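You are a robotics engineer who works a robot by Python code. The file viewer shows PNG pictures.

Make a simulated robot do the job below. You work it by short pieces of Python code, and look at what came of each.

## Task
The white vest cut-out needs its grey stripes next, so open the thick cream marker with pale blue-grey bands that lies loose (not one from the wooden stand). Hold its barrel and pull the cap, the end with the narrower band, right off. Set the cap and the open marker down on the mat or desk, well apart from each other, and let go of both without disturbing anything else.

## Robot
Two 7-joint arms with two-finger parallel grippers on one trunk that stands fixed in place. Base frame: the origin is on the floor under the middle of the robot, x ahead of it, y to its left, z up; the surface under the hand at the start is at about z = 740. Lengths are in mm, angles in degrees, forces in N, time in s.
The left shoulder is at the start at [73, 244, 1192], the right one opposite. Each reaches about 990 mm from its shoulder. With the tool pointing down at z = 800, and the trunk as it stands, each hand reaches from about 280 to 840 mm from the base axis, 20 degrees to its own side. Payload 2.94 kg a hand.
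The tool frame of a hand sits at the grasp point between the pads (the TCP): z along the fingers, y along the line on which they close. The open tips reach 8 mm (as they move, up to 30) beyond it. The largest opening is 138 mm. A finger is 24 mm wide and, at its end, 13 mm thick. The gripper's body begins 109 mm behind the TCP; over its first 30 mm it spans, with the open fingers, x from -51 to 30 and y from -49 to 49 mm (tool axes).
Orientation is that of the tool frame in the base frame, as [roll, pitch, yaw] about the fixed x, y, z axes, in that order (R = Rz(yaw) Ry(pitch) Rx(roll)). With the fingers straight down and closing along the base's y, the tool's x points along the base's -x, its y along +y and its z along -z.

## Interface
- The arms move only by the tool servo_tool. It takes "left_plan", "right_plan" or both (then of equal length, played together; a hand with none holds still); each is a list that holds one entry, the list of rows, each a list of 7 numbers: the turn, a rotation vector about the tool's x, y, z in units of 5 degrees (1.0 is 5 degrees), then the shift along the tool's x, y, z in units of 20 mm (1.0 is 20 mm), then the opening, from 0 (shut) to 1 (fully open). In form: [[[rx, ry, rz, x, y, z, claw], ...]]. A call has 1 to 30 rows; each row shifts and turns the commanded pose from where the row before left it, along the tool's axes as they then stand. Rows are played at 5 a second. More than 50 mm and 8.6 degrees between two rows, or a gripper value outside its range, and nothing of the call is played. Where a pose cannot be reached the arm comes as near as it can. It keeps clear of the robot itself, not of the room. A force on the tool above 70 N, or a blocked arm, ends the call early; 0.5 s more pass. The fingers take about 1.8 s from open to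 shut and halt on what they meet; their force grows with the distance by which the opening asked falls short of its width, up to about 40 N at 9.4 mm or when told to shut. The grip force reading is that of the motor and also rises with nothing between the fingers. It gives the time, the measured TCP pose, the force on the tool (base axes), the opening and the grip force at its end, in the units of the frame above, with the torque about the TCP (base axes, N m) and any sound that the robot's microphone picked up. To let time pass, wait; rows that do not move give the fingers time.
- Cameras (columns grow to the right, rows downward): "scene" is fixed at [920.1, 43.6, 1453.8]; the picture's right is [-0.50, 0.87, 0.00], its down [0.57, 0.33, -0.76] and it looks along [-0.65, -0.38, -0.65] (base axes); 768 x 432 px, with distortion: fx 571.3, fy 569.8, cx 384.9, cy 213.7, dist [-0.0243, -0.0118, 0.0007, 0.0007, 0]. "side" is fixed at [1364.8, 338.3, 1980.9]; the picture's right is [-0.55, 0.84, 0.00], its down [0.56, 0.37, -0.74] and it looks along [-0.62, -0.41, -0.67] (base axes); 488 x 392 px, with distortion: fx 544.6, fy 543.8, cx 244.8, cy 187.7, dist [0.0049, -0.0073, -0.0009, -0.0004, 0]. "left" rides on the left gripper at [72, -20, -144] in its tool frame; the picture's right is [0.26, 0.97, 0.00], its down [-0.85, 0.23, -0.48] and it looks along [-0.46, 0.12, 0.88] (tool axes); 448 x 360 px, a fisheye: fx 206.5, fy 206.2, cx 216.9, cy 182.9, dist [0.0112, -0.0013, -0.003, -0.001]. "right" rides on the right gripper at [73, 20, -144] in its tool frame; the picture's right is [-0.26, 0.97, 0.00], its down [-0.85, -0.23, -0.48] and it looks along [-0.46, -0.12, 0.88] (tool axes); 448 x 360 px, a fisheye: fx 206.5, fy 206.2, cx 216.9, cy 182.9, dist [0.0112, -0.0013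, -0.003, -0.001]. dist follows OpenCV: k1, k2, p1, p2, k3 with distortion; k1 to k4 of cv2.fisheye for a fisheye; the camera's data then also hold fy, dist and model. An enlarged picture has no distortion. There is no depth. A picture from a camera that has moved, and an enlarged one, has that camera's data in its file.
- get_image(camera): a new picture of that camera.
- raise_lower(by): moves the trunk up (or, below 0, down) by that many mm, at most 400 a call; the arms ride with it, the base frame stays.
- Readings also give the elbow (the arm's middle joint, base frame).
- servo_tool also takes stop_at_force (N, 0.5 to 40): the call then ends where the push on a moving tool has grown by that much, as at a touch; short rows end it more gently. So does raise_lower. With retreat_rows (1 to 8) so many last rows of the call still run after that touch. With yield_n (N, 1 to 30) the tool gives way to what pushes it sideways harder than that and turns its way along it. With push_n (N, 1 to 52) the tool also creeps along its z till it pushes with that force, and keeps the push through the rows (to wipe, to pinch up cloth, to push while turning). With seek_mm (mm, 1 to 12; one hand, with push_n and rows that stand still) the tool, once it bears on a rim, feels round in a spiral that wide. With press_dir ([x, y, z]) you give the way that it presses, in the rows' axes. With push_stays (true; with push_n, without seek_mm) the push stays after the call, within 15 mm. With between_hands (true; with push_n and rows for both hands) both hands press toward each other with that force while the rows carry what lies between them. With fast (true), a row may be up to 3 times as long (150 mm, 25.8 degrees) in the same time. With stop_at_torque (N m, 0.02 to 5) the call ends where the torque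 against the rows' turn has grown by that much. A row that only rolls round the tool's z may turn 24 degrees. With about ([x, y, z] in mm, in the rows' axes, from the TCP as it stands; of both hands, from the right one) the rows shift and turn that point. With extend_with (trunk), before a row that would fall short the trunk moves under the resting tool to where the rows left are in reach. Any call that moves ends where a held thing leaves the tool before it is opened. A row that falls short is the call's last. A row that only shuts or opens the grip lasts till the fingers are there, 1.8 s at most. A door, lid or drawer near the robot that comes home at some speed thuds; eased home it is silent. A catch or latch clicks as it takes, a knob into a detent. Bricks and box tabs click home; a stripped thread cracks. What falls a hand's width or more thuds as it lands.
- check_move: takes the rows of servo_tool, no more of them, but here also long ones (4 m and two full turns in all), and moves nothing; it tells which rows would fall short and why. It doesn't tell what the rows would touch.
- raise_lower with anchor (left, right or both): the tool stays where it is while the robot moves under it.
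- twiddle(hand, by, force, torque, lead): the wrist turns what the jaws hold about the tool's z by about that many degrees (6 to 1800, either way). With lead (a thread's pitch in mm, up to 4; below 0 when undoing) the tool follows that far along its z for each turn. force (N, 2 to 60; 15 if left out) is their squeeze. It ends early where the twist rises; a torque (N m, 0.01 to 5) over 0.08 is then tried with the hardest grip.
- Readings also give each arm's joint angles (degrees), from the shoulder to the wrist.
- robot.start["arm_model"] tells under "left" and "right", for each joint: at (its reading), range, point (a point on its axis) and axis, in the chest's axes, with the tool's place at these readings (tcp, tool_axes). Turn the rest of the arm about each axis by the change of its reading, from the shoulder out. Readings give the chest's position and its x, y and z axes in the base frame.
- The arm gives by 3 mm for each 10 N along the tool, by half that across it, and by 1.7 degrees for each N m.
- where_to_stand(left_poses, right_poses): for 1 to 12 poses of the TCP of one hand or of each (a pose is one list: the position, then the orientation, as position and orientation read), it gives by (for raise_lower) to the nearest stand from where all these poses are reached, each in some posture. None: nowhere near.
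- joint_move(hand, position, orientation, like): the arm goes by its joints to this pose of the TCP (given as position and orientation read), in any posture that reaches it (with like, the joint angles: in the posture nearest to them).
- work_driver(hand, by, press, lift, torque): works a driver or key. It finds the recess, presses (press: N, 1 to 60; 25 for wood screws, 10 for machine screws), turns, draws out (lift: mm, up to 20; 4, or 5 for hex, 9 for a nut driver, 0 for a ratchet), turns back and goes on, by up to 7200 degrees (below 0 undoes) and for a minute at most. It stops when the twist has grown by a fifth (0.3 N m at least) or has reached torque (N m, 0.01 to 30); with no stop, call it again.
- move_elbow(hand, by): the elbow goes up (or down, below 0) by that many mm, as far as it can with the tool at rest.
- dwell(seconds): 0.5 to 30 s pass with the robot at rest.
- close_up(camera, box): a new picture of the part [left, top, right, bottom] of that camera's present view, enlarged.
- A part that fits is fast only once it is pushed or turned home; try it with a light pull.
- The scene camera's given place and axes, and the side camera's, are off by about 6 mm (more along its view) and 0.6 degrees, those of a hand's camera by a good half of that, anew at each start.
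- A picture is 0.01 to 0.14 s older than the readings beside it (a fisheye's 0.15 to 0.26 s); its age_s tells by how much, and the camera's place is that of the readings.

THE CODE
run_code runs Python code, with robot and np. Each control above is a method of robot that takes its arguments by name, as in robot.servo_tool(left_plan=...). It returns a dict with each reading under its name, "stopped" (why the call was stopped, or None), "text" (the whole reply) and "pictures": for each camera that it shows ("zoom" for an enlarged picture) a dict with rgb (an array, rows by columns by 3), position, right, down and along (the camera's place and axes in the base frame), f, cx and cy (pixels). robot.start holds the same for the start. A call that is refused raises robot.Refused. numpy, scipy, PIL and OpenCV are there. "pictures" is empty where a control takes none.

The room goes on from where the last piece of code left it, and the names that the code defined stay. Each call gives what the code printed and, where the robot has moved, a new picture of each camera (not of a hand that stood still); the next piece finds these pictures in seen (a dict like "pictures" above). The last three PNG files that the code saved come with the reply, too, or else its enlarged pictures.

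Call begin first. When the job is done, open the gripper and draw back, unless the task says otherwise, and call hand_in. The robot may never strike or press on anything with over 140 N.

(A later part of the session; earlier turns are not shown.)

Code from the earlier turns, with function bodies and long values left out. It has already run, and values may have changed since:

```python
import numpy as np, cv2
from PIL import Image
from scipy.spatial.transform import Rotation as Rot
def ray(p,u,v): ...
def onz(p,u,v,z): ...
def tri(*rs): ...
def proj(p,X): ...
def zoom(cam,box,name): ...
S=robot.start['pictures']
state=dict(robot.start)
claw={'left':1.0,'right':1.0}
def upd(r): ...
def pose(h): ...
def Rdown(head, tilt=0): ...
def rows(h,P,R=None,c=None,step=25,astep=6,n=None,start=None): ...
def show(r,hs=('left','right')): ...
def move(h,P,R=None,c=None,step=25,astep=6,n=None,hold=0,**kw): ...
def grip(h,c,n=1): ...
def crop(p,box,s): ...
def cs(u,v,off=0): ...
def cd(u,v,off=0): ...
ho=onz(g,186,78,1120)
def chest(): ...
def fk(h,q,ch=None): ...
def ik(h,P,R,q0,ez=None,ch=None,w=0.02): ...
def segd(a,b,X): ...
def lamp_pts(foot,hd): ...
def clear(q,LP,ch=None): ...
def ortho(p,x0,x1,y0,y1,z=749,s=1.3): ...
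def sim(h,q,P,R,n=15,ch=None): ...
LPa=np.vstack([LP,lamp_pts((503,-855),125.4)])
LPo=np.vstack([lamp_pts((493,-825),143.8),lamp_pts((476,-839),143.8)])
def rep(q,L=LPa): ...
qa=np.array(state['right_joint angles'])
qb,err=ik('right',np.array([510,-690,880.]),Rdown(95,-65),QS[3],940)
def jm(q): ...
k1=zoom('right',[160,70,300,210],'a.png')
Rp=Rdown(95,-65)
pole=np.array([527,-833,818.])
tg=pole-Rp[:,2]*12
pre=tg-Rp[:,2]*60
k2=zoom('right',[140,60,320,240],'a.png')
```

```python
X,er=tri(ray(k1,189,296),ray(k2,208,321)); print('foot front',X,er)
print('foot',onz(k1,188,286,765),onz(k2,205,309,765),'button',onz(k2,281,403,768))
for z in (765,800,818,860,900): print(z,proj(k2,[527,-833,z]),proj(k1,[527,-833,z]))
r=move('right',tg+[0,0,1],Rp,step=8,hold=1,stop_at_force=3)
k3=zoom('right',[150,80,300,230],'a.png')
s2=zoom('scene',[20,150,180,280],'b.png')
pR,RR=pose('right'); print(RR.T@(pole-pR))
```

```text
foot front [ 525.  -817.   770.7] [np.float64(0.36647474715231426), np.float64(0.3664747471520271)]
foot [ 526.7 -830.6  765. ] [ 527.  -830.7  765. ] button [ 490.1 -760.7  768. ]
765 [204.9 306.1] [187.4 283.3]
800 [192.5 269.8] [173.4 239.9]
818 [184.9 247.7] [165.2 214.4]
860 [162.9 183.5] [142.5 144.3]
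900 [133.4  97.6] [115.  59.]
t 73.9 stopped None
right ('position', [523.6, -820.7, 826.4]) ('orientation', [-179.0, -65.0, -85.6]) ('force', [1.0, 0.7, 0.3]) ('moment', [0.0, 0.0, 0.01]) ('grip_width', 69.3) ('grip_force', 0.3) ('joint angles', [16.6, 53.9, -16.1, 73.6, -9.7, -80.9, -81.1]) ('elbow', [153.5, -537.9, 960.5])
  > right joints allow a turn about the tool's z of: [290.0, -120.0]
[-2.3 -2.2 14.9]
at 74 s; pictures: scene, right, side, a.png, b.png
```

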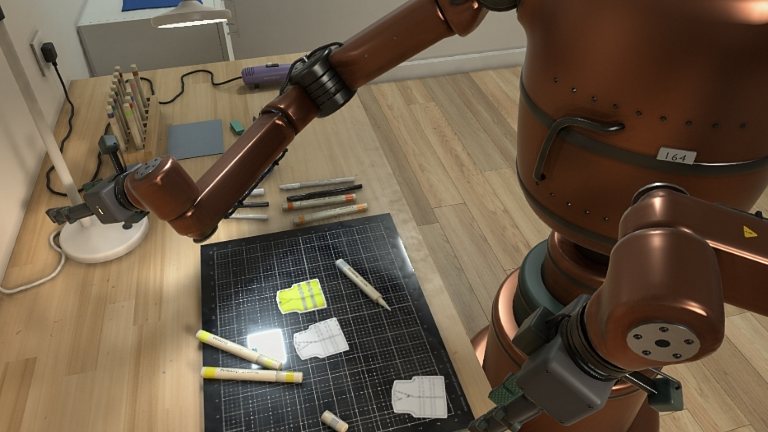

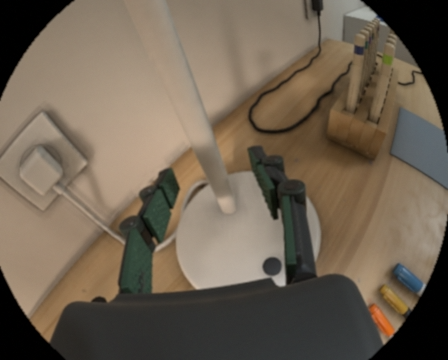

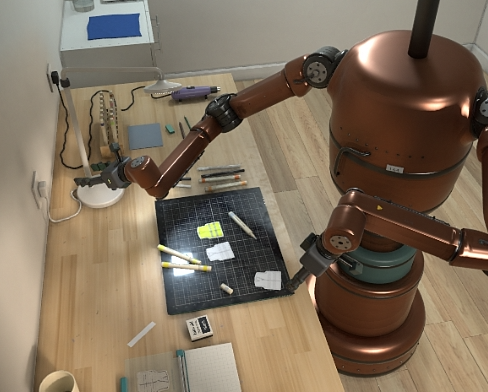

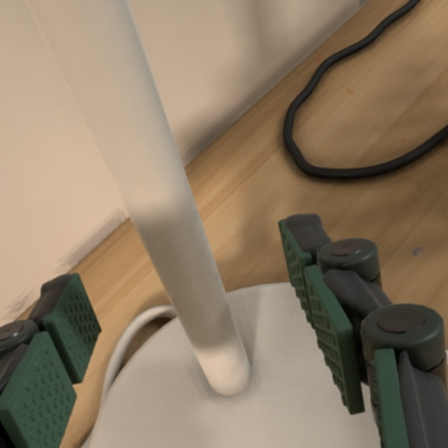

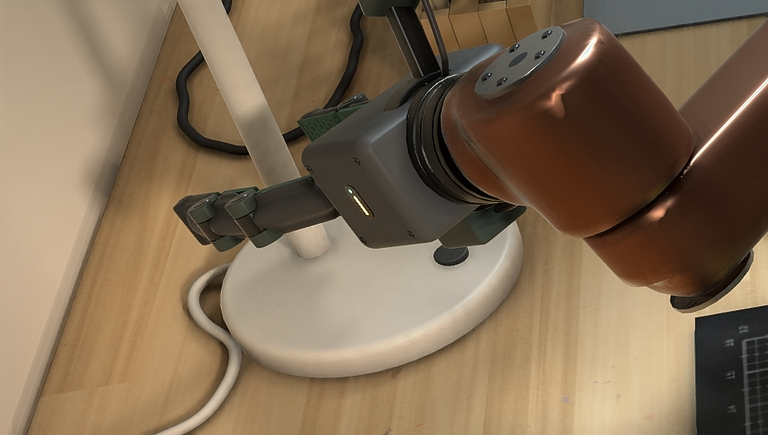

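```python
r=grip('right',0.21,4)
k3=zoom('right',[165,110,275,220],'a.png')
s2=zoom('side',[65,150,145,215],'b.png')
```

```text
t 75.5 stopped None
right ('position', [525.1, -821.8, 825.9]) ('orientation', [-179.1, -65.0, -85.5]) ('force', [0.1, 0.6, 0.2]) ('moment', [0.0, -0.03, 0.0]) ('grip_width', 29.7) ('grip_force', 0.5) ('joint angles', [16.6, 54.0, -16.1, 73.5, -9.6, -80.8, -81.2]) ('elbow', [153.5, -537.9, 960.5])
  > right joints allow a turn about the tool's z of: [290.0, -120.0]
at 76 s; pictures: scene, right, side, a.png, b.png
```

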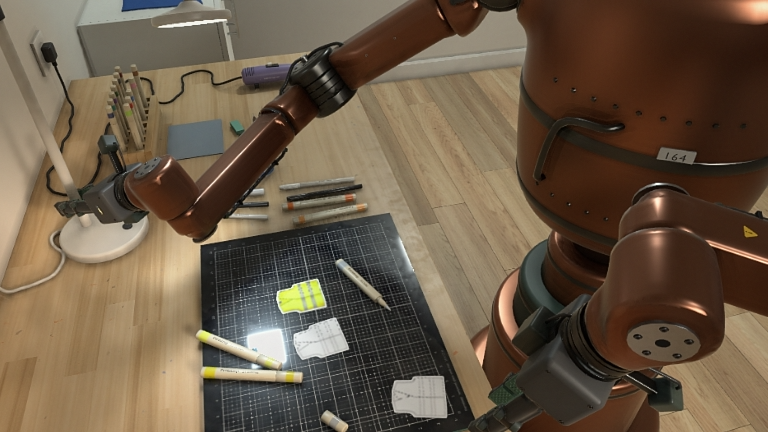

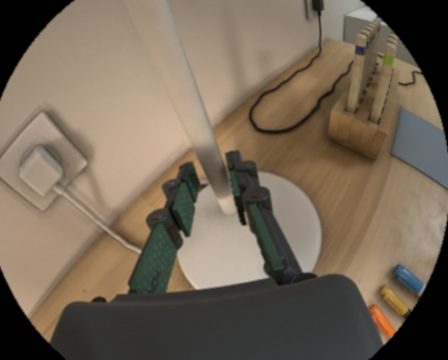

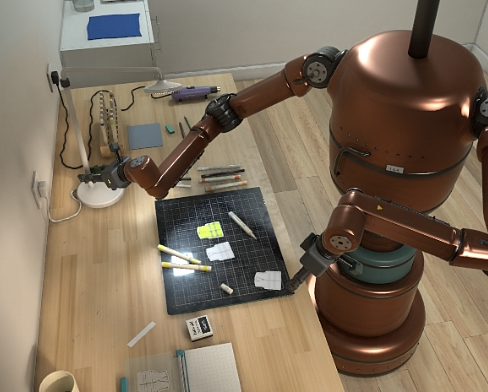

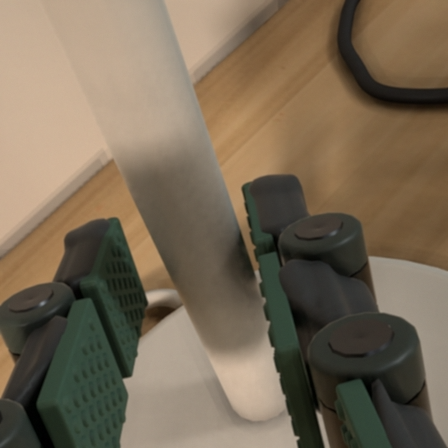

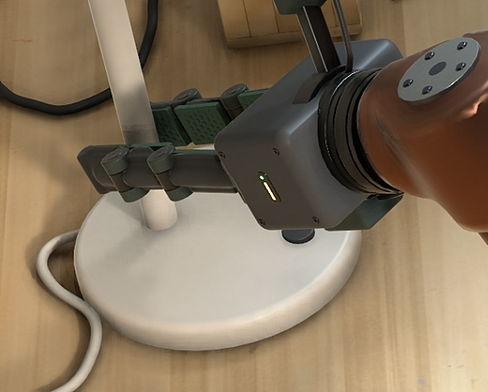

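```python
pR,RR=pose('right')
r=move('right',pR+RR[:,1]*1.8,None,n=1,hold=1)
r=grip('right',0.12,3)
if np.linalg.norm(r['right_force'])<10:
    r=grip('right',0.0,4)
k3=zoom('right',[165,110,275,220],'a.png')
s2=zoom('side',[50,40,200,220],'b.png')
```

```text
t 76.1 stopped None
right ('position', [524.7, -822.2, 825.8]) ('orientation', [-179.1, -65.0, -85.5]) ('force', [1.0, 0.3, 0.4]) ('moment', [0.0, -0.01, -0.01]) ('grip_width', 29.2) ('grip_force', 0.2) ('joint angles', [16.4, 54.0, -16.0, 73.7, -9.7, -80.8, -81.1]) ('elbow', [154.6, -537.9, 966.1])
  > right joints allow a turn about the tool's z of: [290.0, -120.0]
t 77.6 stopped None
right ('position', [520.8, -823.0, 824.3]) ('orientation', [179.9, -64.9, -85.0]) ('force', [-4.5, -1.6, 0.5]) ('moment', [-0.02, 0.05, -0.06]) ('grip_width', 17.8) ('grip_force', 4.3) ('joint angles', [16.6, 53.9, -16.1, 73.4, -9.5, -81.3, -81.3]) ('elbow', [155.8, -540.1, 963.8])
  > right joints allow a turn about the tool's z of: [290.0, -120.0]
t 79.0 stopped None
right ('position', [521.1, -823.0, 824.3]) ('orientation', [-180.0, -64.8, -85.2]) ('force', [-4.7, -1.6, 0.8]) ('moment', [-0.15, 0.08, 0.07]) ('grip_width', 17.8) ('grip_force', 38.8) ('joint angles', [16.5, 54.0, -15.9, 73.5, -9.3, -81.1, -81.4]) ('elbow', [155.8, -540.1, 963.8])
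  > right joints allow a turn about the tool's z of: [290.0, -120.0]
at 79 s; pictures: scene, right, side, a.png, b.png
```

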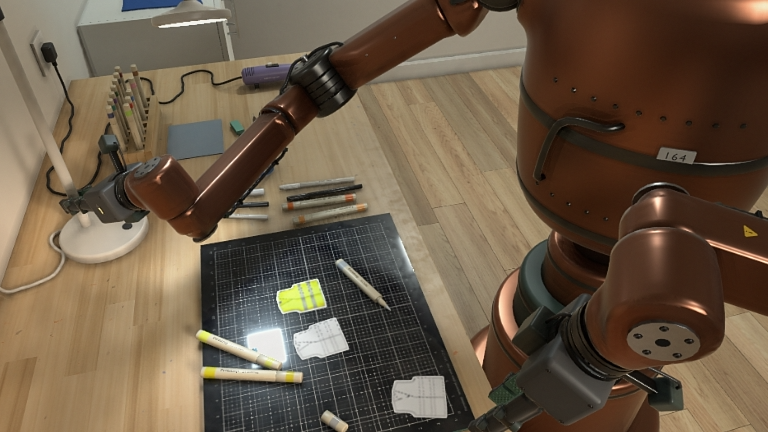

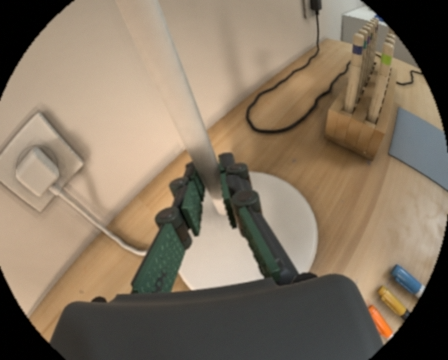

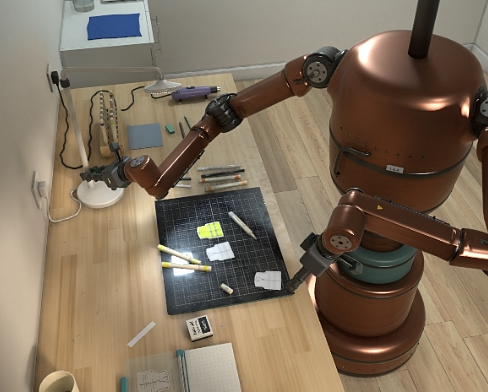

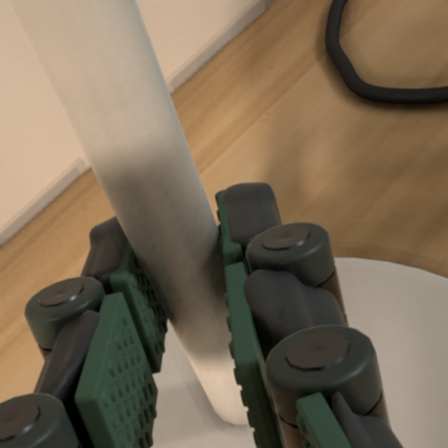

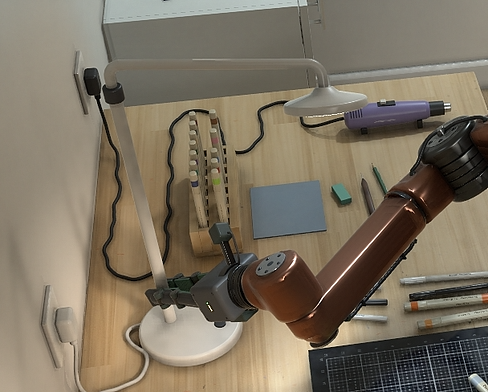

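```python
def lampstep(dx,dy,da,dz=0,n=6):
    p,R=pose('right')
    piv=p+R[:,2]*8
    Rz=Rot.from_euler('z',da,degrees=True).as_matrix()
    P=piv+Rz@(p-piv)+[dx,dy,dz]
    return move('right',P,Rz@R,n=n,hold=2)
def lampview():
    sn=robot.get_image(camera='side')['pictures']['side']; sc=robot.get_image(camera='scene')['pictures']['scene']
    B=np.hstack([crop(S['side'],(50,40,200,220),4),crop(sn,(50,40,200,220),4)]); Image.fromarray(B).save('b.png')
    A=np.hstack([crop(S['scene'],(50,170,190,280),4),crop(sc,(50,170,190,280),4)]); Image.fromarray(A).save('a.png')
    return zoom('side',[140,30,260,230],'c.png')
r=lampstep(-8.7,4.8,6.1)
gz=lampview()
```

```text
t 80.7 stopped None
right ('position', [517.6, -817.3, 825.8]) ('orientation', [-179.8, -64.6, -79.3]) ('force', [4.7, 1.2, 0.6]) ('moment', [-0.02, 0.05, -0.23]) ('grip_width', 17.8) ('grip_force', 38.5) ('joint angles', [11.1, 56.0, -14.7, 79.6, -9.0, -77.6, -82.2]) ('elbow', [125.8, -552.5, 966.9])
  > right joints allow a turn about the tool's z of: [310.0, -120.0]
at 81 s; pictures: scene, right, side, b.png, a.png, c.png
```

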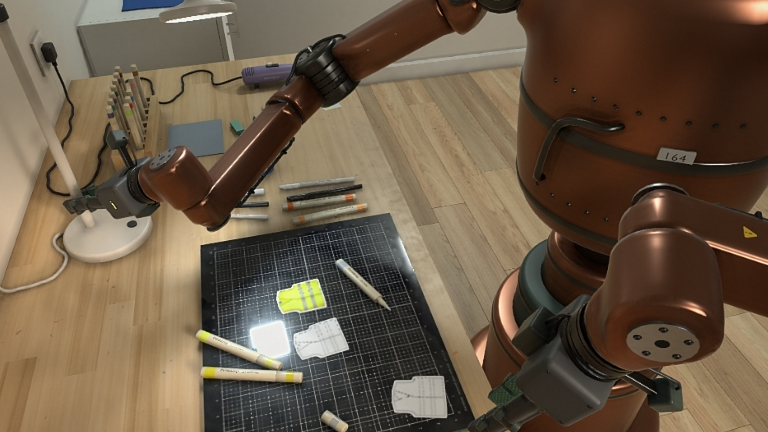

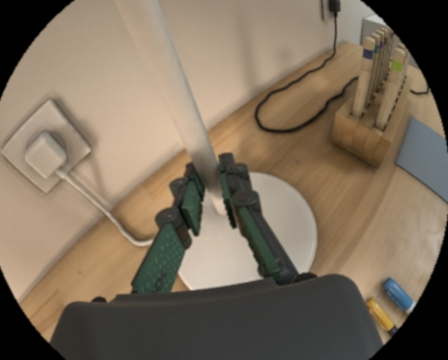

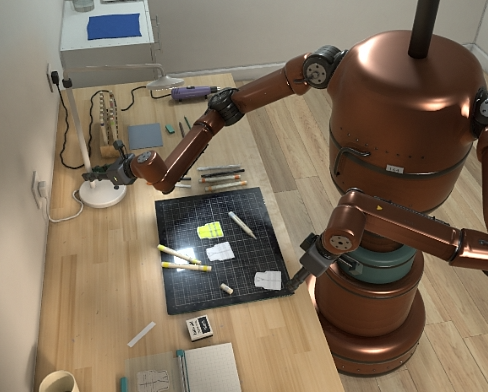

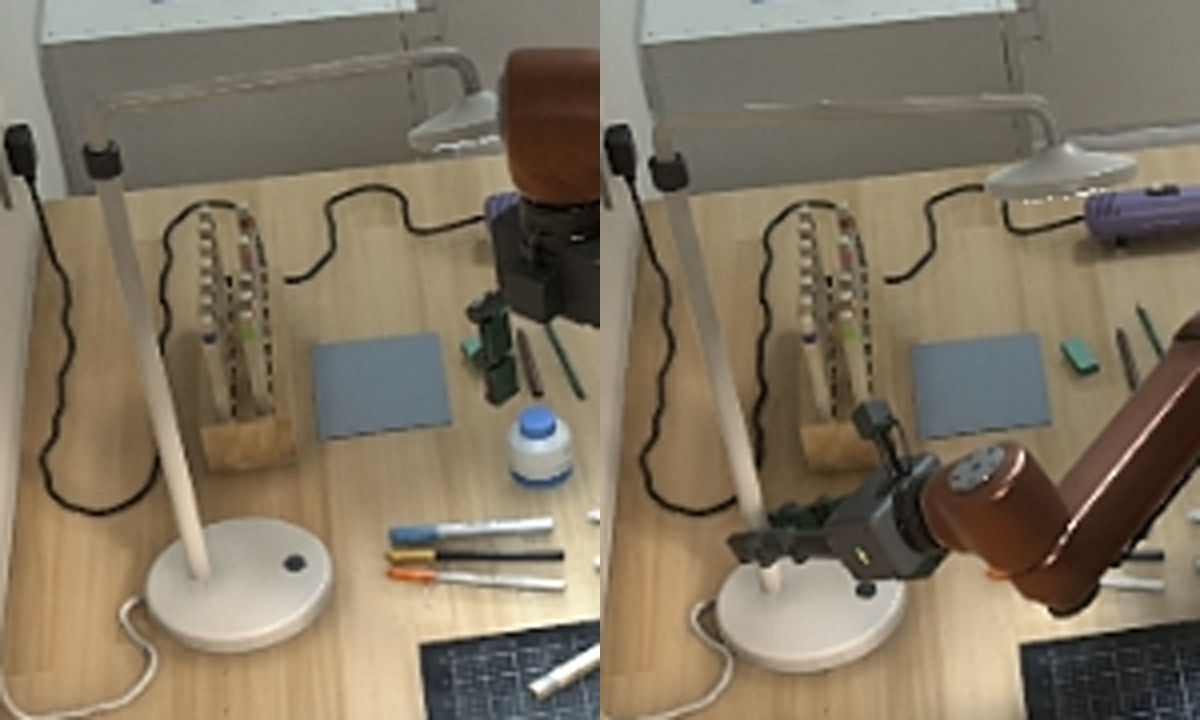

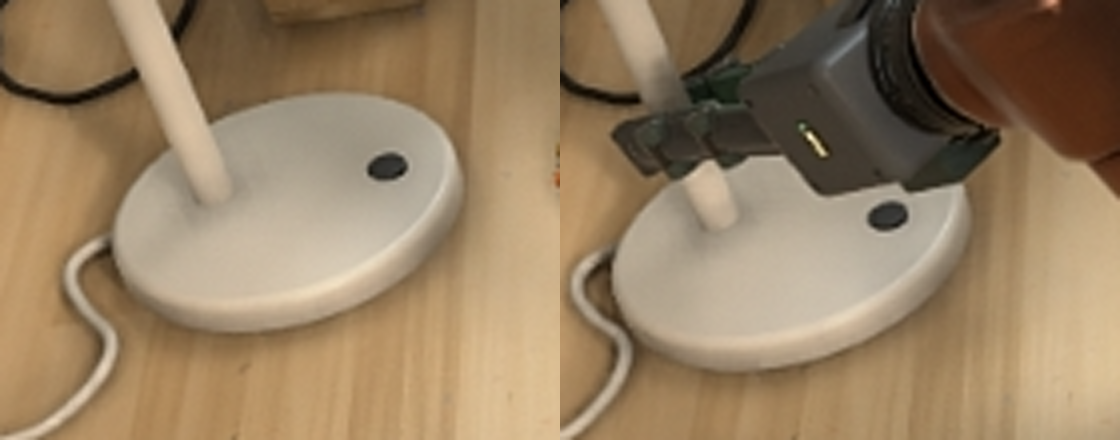

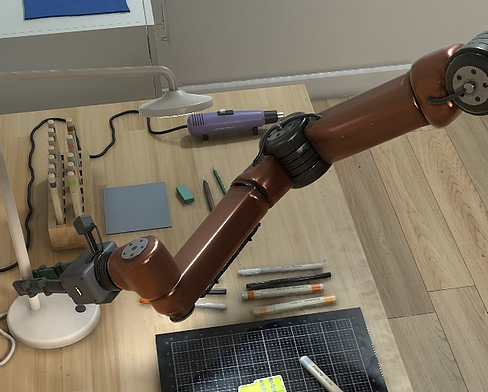

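```python
def remain(b,f_):
    bo=onz(S['scene'],*cs(387,167),765); fo=onz(S['scene'],*cs(213,195),765)
    bn=onz(S['scene'],*cs(*b,560),765); fn=onz(S['scene'],*cs(*f_,560),765)
    da=np.degrees(np.arctan2(*(bo-fo)[1::-1])-np.arctan2(*(bn-fn)[1::-1]))
    print('foot to go',fo-fn,'turn to go',round(da,1)); return fo-fn,da
dd,da=remain((888,215),(721,219))
print('head',onz(gz,176,105,1120),ho)
r=lampstep(dd[0]/2,dd[1]/2,da/2,n=7)
gz=lampview()
```

```text
foot to go [-23.2   7.2   0. ] turn to go 12.7
head [ 318.  -633.9 1120. ] [ 247.1 -672.1 1120. ]
t 82.6 stopped None
right ('position', [505.0, -813.5, 824.7]) ('orientation', [-179.8, -64.9, -72.8]) ('force', [4.8, -0.8, -0.8]) ('moment', [0.26, 0.24, -0.06]) ('grip_width', 17.8) ('grip_force', 38.8) ('joint angles', [3.8, 58.8, -12.7, 86.0, -8.9, -72.3, -82.2]) ('elbow', [84.4, -565.4, 975.8])
  > right joints allow a turn about the tool's z of: [360.0, -120.0]
at 83 s; pictures: scene, right, side, b.png, a.png, c.png
```

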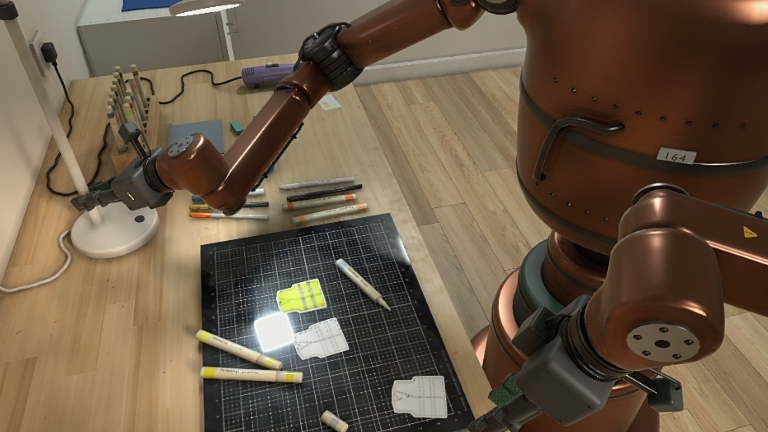

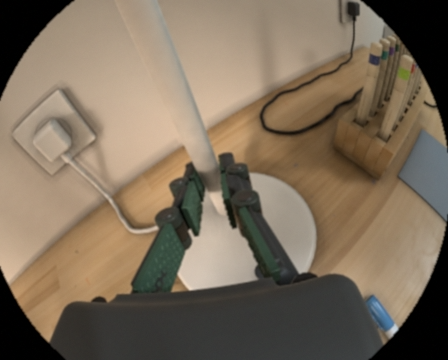

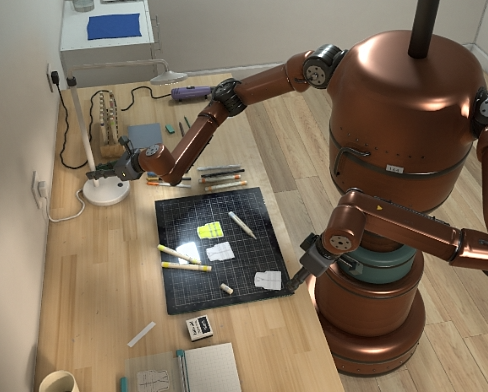

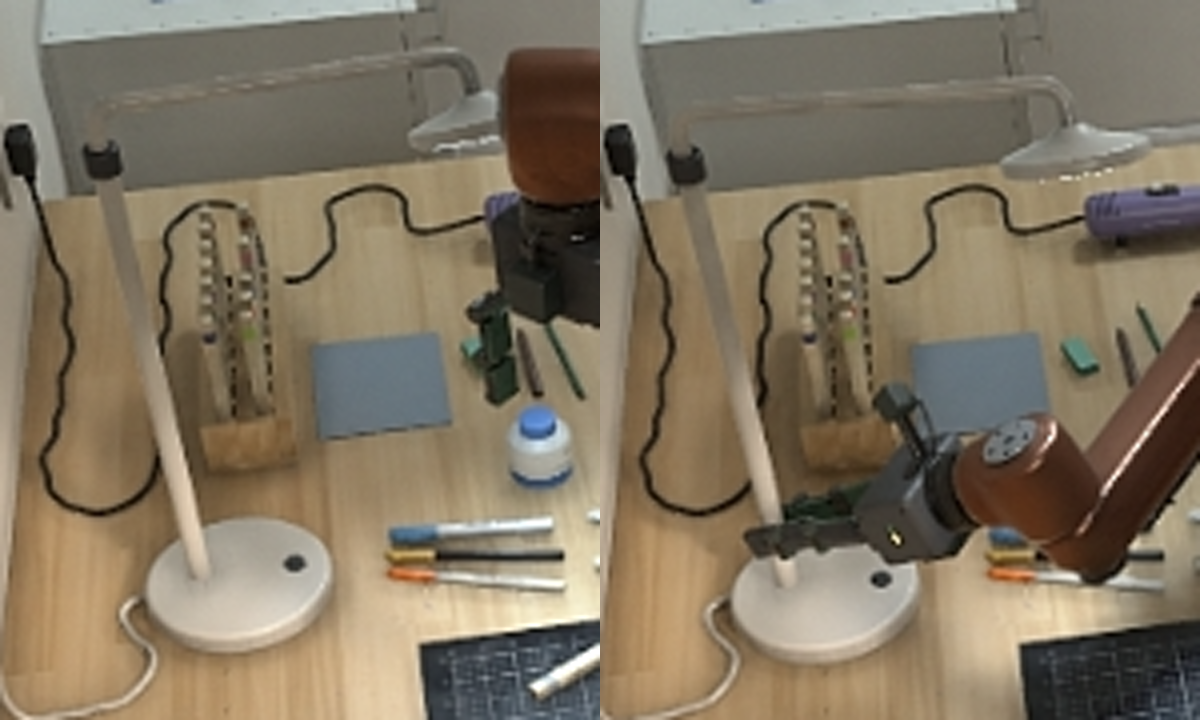

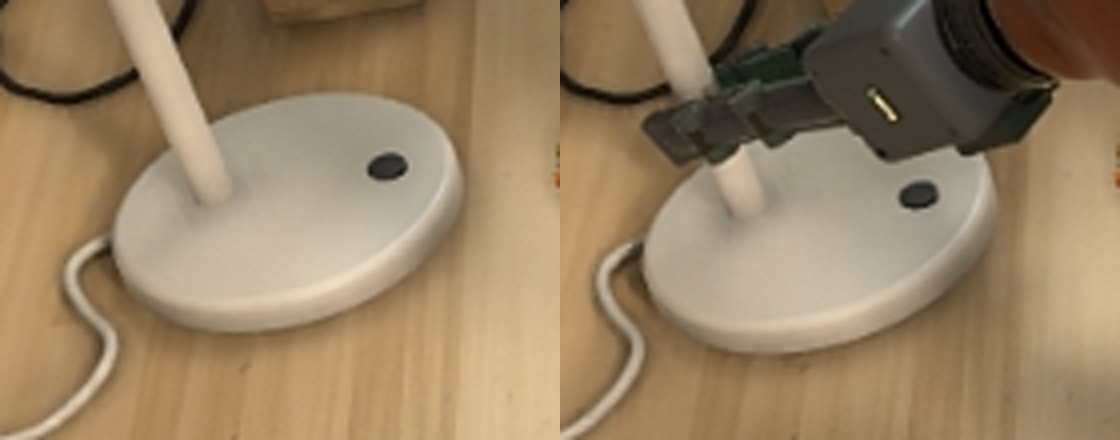

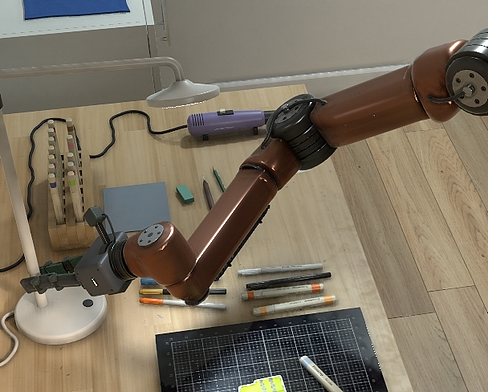

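```python
dd,da=remain((918,194),(748,208))
print('head',onz(gz,184,96,1120),ho, rep(np.array(state['right_joint angles']),np.vstack([LPa,LPo])))
r=lampstep(dd[0],dd[1],da,n=7)
gz=lampview()
```

```text
foot to go [-11.9   2.6   0. ] turn to go 7.5
head [ 291.  -640.3 1120. ] [ 247.1 -672.1 1120. ] q=[4.0, 59.0, -13.0, 86.0, -9.0, -72.0, -82.0] tcp=[ 503.5 -811.3  825.3] elbow=[  84.8 -563.8  976.7] wrist=[ 433.5 -589.6  934.8] {'up': 199, 'el': 158, 'fore': 164, 'wr': 113}
t 84.6 stopped None
right ('position', [493.2, -810.7, 824.3]) ('orientation', [-179.7, -64.7, -65.6]) ('force', [4.2, 0.2, -0.3]) ('moment', [-0.06, 0.06, -0.26]) ('grip_width', 17.8) ('grip_force', 38.6) ('joint angles', [-3.5, 61.7, -10.4, 90.4, -9.1, -64.9, -81.9]) ('elbow', [48.1, -573.8, 993.7])
  > right joints allow a turn about the tool's z of: [360.0, -130.0]
at 85 s; pictures: scene, right, side, b.png, a.png, c.png
```

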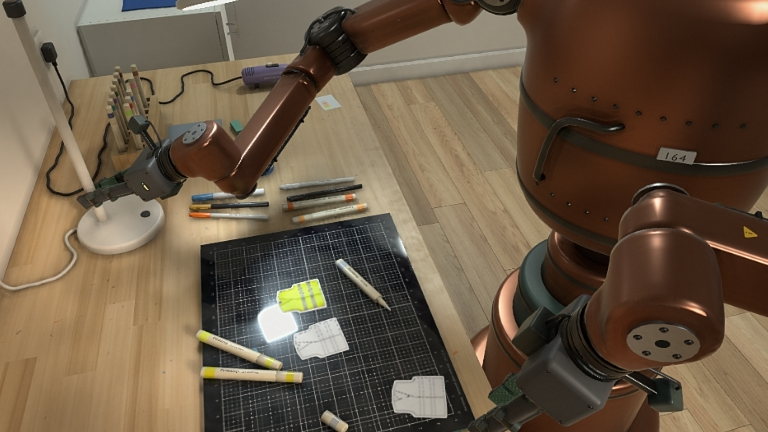

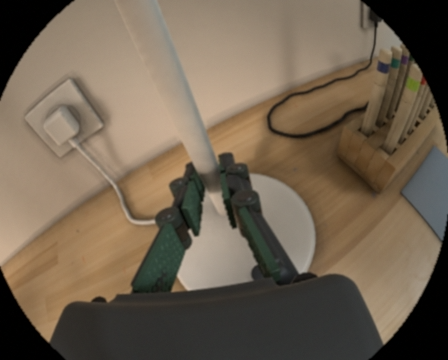

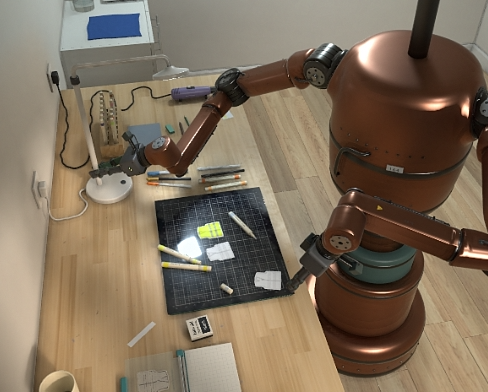

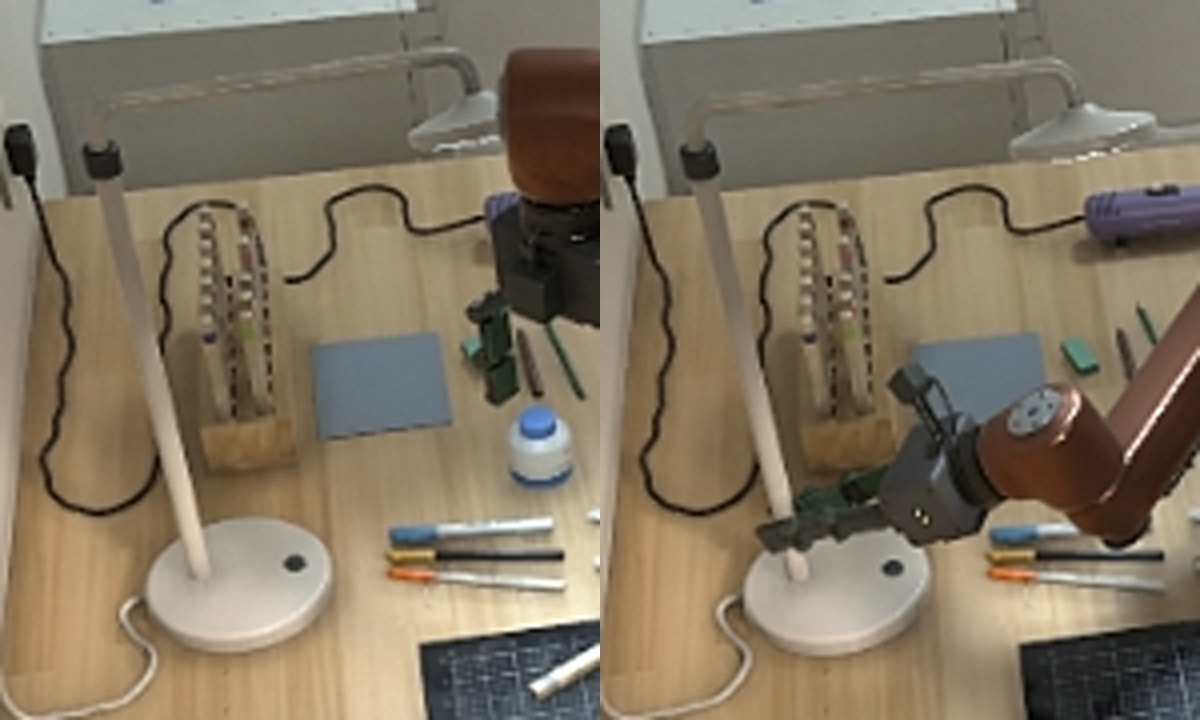

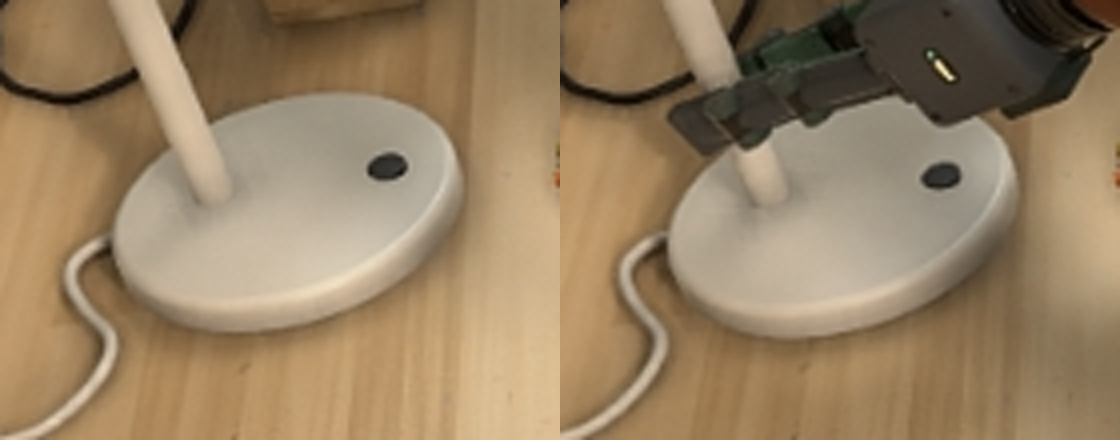

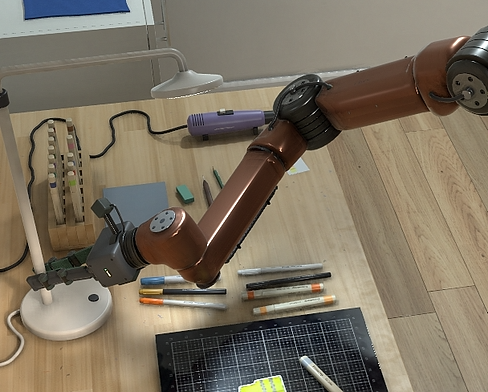

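```python
dd,da=remain((941,176),(768,195))
print('head',onz(gz,188,86,1120),ho)
r=lampstep(dd[0],dd[1],da,n=4)
r=grip('right',0.17,2)
r=grip('right',0.45,4)
gz=lampview()
LN=np.vstack([lamp_pts((496,-820),143.8),lamp_pts((476,-839),143.8)])
pR,RR=pose('right')
q=np.array(state['right_joint angles'])
for qq,err in sim('right',q,pR-RR[:,2]*70+[15,0,-10],RR,3): print(round(err,1),rep(qq,LN))
for t in np.linspace(0,1,5): print(rep(qq+(qb-qq)*t,LN))
```

```text
foot to go [-1.2  2.   0. ] turn to go 4.9
head [ 264.4 -654.  1120. ] [ 247.1 -672.1 1120. ]
t 85.8 stopped None
right ('position', [490.6, -809.9, 824.7]) ('orientation', [-179.7, -64.8, -60.9]) ('force', [2.0, 0.3, 0.7]) ('moment', [-0.12, -0.12, -0.2]) ('grip_width', 17.8) ('grip_force', 38.1) ('joint angles', [-7.1, 63.2, -9.3, 91.8, -9.8, -59.6, -81.6]) ('elbow', [28.8, -581.8, 1004.4])
  > right joints allow a turn about the tool's z of: [360.0, -130.0]
t 86.7 stopped None
right ('position', [488.0, -808.6, 826.1]) ('orientation', [-179.8, -64.8, -60.3]) ('force', [0.9, -0.3, -0.8]) ('moment', [0.04, 0.04, 0.02]) ('grip_width', 23.9) ('grip_force', 0.0) ('joint angles', [-7.8, 63.5, -9.0, 92.1, -9.7, -58.9, -81.6]) ('elbow', [26.9, -583.9, 1005.1])
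  > right joints allow a turn about the tool's z of: [360.0, -130.0]
t 88.2 stopped None
right ('position', [488.1, -808.2, 825.8]) ('orientation', [-179.8, -64.8, -60.3]) ('force', [-0.5, 0.3, 0.4]) ('moment', [0.0, -0.04, -0.01]) ('grip_width', 61.8) ('grip_force', 0.4) ('joint angles', [-7.8, 63.5, -9.0, 92.1, -9.7, -58.9, -81.5]) ('elbow', [26.9, -583.9, 1005.1])
  > right joints allow a turn about the tool's z of: [360.0, -130.0]
0.0 q=[-9.0, 64.0, -8.0, 96.0, -10.0, -62.0, -82.0] tcp=[ 482.5 -790.   833. ] elbow=[  20.4 -581.3 1007.2] wrist=[ 366.5 -588.5  942.3] {'up': 219, 'el': 183, 'fore': 152, 'wr': 133}
0.0 q=[-11.0, 63.0, -8.0, 100.0, -10.0, -65.0, -82.0] tcp=[ 477.  -771.6  839.3] elbow=[  14.1 -581.1 1008. ] wrist=[ 361.  -570.2  948.6] {'up': 224, 'el': 188, 'fore': 151, 'wr': 151}
0.0 q=[-12.0, 63.0, -8.0, 104.0, -10.0, -68.0, -82.0] tcp=[ 471.5 -753.3  845.6] elbow=[   8.6 -580.6 1008.2] wrist=[ 355.5 -551.9  955. ] {'up': 228, 'el': 193, 'fore': 151, 'wr': 169}
q=[-12.0, 63.0, -8.0, 104.0, -10.0, -68.0, -82.0] tcp=[ 471.5 -753.3  845.6] elbow=[   8.6 -580.6 1008.2] wrist=[ 355.5 -551.9  955. ] {'up': 228, 'el': 193, 'fore': 151, 'wr': 169}
q=[-5.0, 60.0, -10.0, 102.0, -11.0, -77.0, -83.0] tcp=[ 480.  -749.7  852. ] elbow=[  38.3 -569.8  984.6] wrist=[ 387.5 -534.4  957.4] {'up': 222, 'el': 184, 'fore': 159, 'wr': 171}
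q=[2.0, 57.0, -12.0, 100.0, -12.0, -86.0, -83.0] tcp=[ 489.2 -737.7  859.1] elbow=[  71.9 -556.8  965. ] wrist=[ 421.1 -513.   963.4] {'up': 218, 'el': 177, 'fore': 168, 'wr': 181}
q=[8.0, 53.0, -14.0, 99.0, -13.0, -95.0, -84.0] tcp=[ 499.3 -717.6  868. ] elbow=[ 108.6 -541.4  949.9] wrist=[ 455.5 -487.6  973.6] {'up': 216, 'el': 174, 'fore': 178, 'wr': 201}
q=[15.0, 50.0, -16.0, 97.0, -14.0, -104.0, -85.0] tcp=[ 510.1 -690.1  880. ] elbow=[ 147.5 -523.6  940. ] wrist=[ 489.7 -458.2  988.6] {'up': 214, 'el': 173, 'fore': 189, 'wr': 228}
at 88 s; pictures: scene, right, side, b.png, a.png, c.png
```

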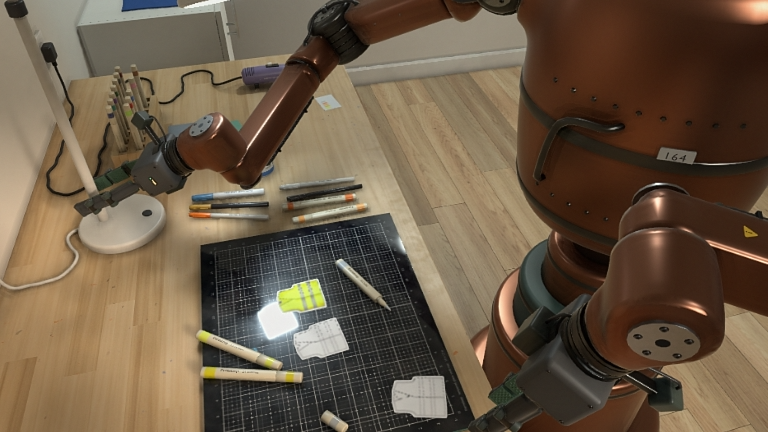

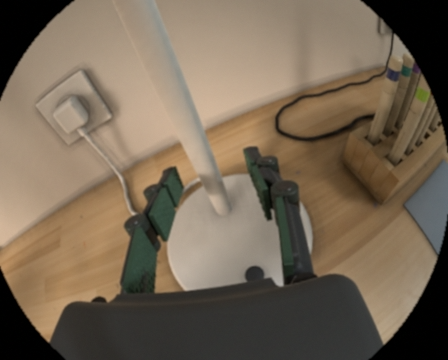

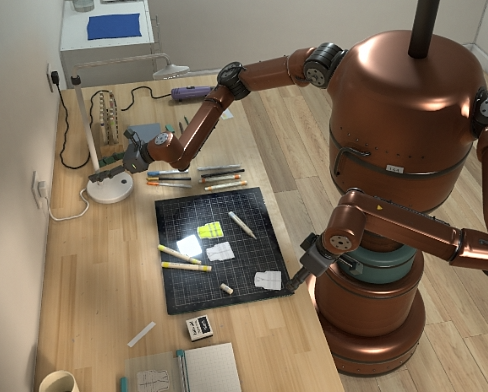

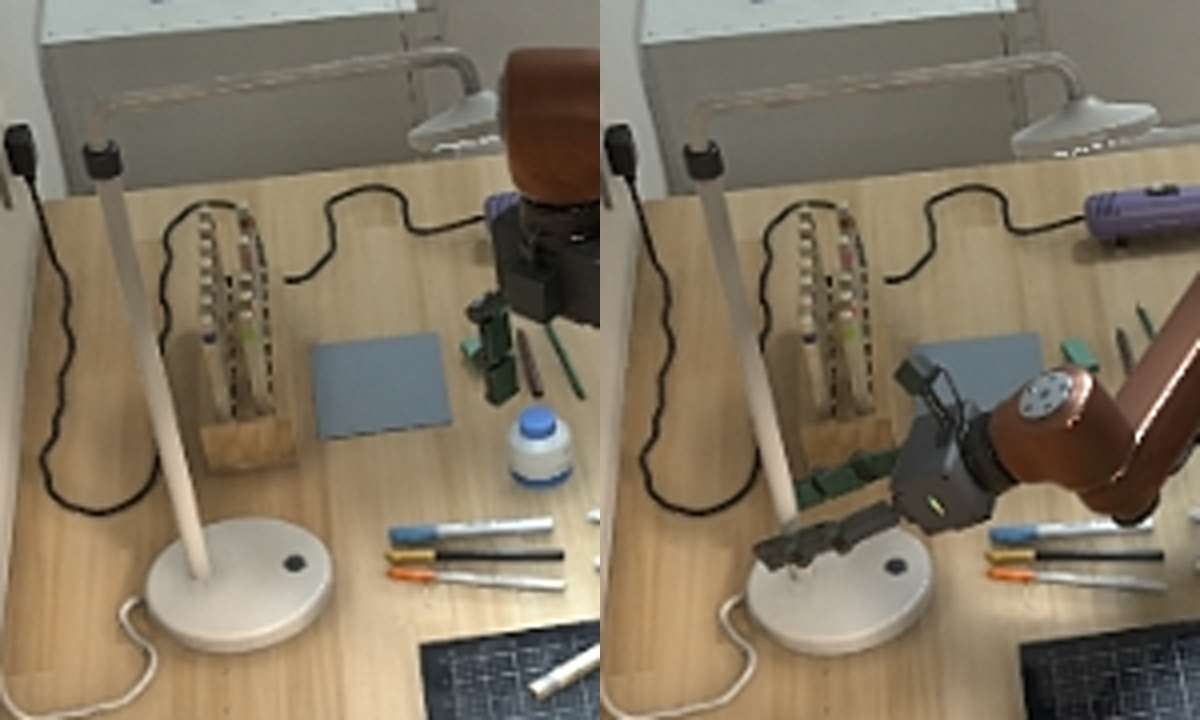

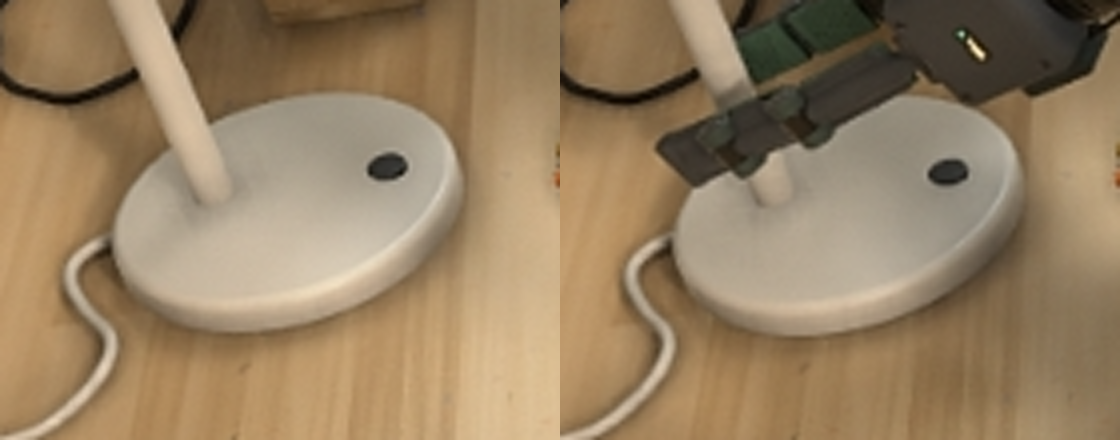

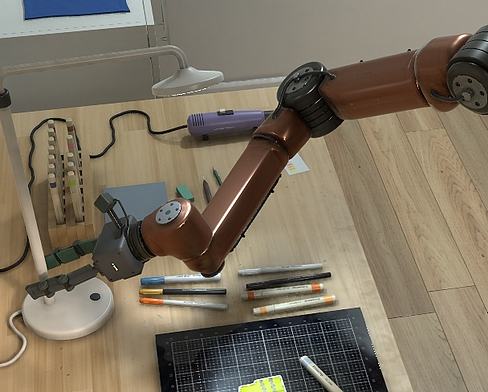

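```python
pR,RR=pose('right')
r=move('right',pR-RR[:,2]*70,None,step=10)
assert 'leant' not in r['text'] and not r['stopped']
pR,RR=pose('right')
P2=np.array([490,-660,890.]);R2=Rdown(110,-62)
o=sim('right',state['right_joint angles'],P2,R2,4)
for qq,err in o: print(round(err,1),rep(qq,LN))
assert min(min(clear(qq,LN).values()) for qq,_ in o)>125
r=move('right',P2,R2,step=12,astep=2,hold=1)
claw['left']=claw['right']=1.0
r=upd(robot.servo_tool(left_plan=[[[0,0,0,0,0,0,1.]]*3],right_plan=[[[0,0,0,0,0,0,1.]]*3])); show(r)
```

```text
t 90.1 stopped None
right ('position', [456.3, -754.6, 854.6]) ('orientation', [-179.8, -64.8, -60.3]) ('force', [0.2, 0.5, 0.6]) ('moment', [0.01, 0.01, -0.01]) ('grip_width', 61.8) ('grip_force', 0.1) ('joint angles', [-15.4, 63.8, -4.9, 106.9, -10.1, -68.6, -82.0]) ('elbow', [-9.7, -582.5, 1017.0])
  > right joints allow a turn about the tool's z of: [360.0, -130.0]
0.0 q=[-11.0, 63.0, -7.0, 110.0, -9.0, -76.0, -83.0] tcp=[ 463.6 -730.6  864.3] elbow=[  10.1 -579.4 1005.8] wrist=[ 357.  -525.5  976.4] {'up': 229, 'el': 193, 'fore': 145, 'wr': 174}
0.0 q=[-7.0, 61.0, -9.0, 112.0, -8.0, -83.0, -84.0] tcp=[ 472.4 -707.1  872.9] elbow=[  31.3 -574.8  994.1] wrist=[ 375.3 -498.8  987.9] {'up': 220, 'el': 182, 'fore': 147, 'wr': 186}
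0.0 q=[-2.0, 60.0, -12.0, 113.0, -7.0, -90.0, -85.0] tcp=[ 481.2 -683.5  881.4] elbow=[  55.1 -568.3  982.1] wrist=[ 393.7 -472.6  999.3] {'up': 212, 'el': 173, 'fore': 153, 'wr': 202}
0.0 q=[3.0, 58.0, -14.0, 114.0, -7.0, -97.0, -86.0] tcp=[ 490. -660.  890.] elbow=[  80.9 -559.7  970.5] wrist=[ 412.3 -446.9 1010.6] {'up': 208, 'el': 166, 'fore': 160, 'wr': 218}
t 92.3 stopped None
right ('position', [491.5, -659.9, 890.9]) ('orientation', [179.7, -62.2, -69.8]) ('force', [-0.9, 0.5, -0.6]) ('moment', [0.0, 0.0, -0.05]) ('grip_width', 61.8) ('grip_force', 0.0) ('joint angles', [3.4, 58.4, -14.5, 113.9, -7.0, -97.6, -85.7]) ('elbow', [84.1, -565.1, 975.8])
  > right joints allow a turn about the tool's z of: [360.0, -120.0]
t 94.2 stopped None
left ('position', [573.8, -18.5, 899.8]) ('orientation', [179.6, 22.0, 85.4]) ('force', [-0.8, 0.2, 0.7]) ('moment', [-0.01, 0.03, 0.0]) ('grip_width', 138.0) ('grip_force', 0.0) ('joint angles', [69.6, 39.2, -57.4, 106.6, 83.1, -79.2, -18.3]) ('elbow', [404.9, 386.6, 1087.5])
right ('position', [489.1, -659.7, 889.6]) ('orientation', [-179.9, -62.0, -70.2]) ('force', [0.1, 0.1, -0.7]) ('moment', [-0.01, 0.01, 0.02]) ('grip_width', 138.2) ('grip_force', 0.1) ('joint angles', [3.3, 58.3, -14.3, 114.0, -6.9, -97.6, -85.6]) ('elbow', [84.1, -565.1, 975.8])
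  > left joints allow a turn about the tool's z of: [150.0, -190.0]
  > right joints allow a turn about the tool's z of: [360.0, -120.0]
at 94 s; pictures: scene, right, left, side
```

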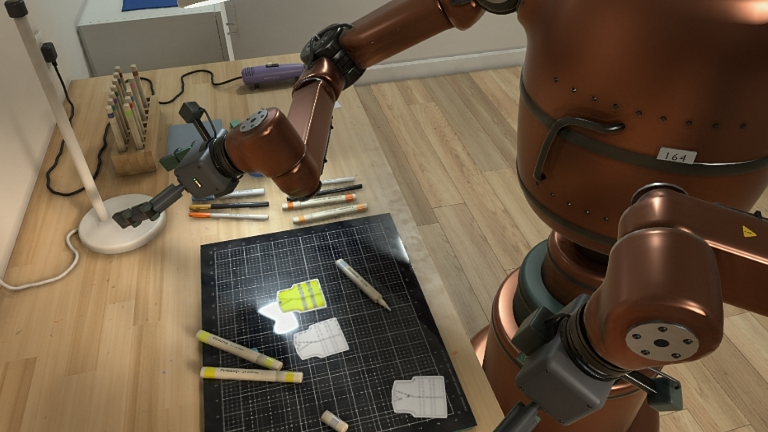

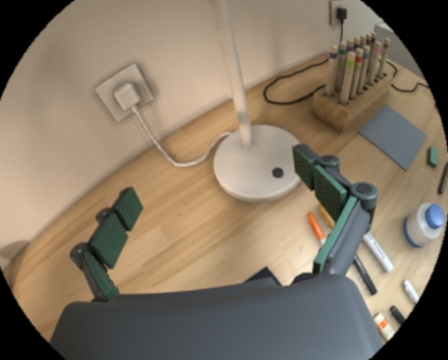

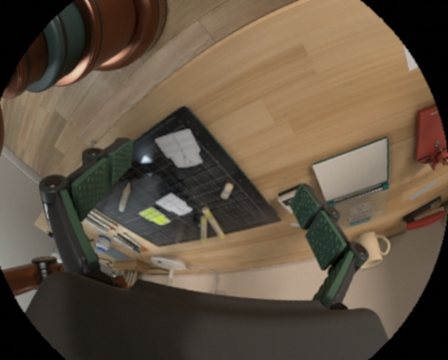

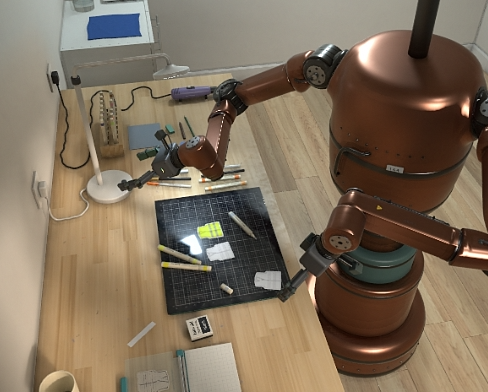

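```python
r=upd(robot.dwell(seconds=2))
sc=robot.get_image(camera='scene')['pictures']['scene']
Image.fromarray(np.vstack([S['scene']['rgb'],sc['rgb']])).save('a.png')
zf=zoom('scene',[280,240,480,432],'b.png')
kf=zoom('right',[200,20,448,300],'c.png')
nib=onz(sc,390,309,757); butt=onz(sc,338,262,757); cap=onz(sc,335,421,757)
print(nib,butt,cap,np.linalg.norm(cap-nib))
print('bottle now',onz(robot.get_image(camera='right')['pictures']['right'],434,214,805),'start',onz(S['right'],79,68,805))
```

```text
[ 416.8 -237.7  757. ] [ 371.8 -364.7  757. ] [ 617.6 -206.8  757. ] 203.2222676715402
bottle now [ 219.2 -681.3  805. ] start [ 208.7 -682.5  805. ]
at 96 s; pictures: scene, side, a.png, b.png, c.png
```

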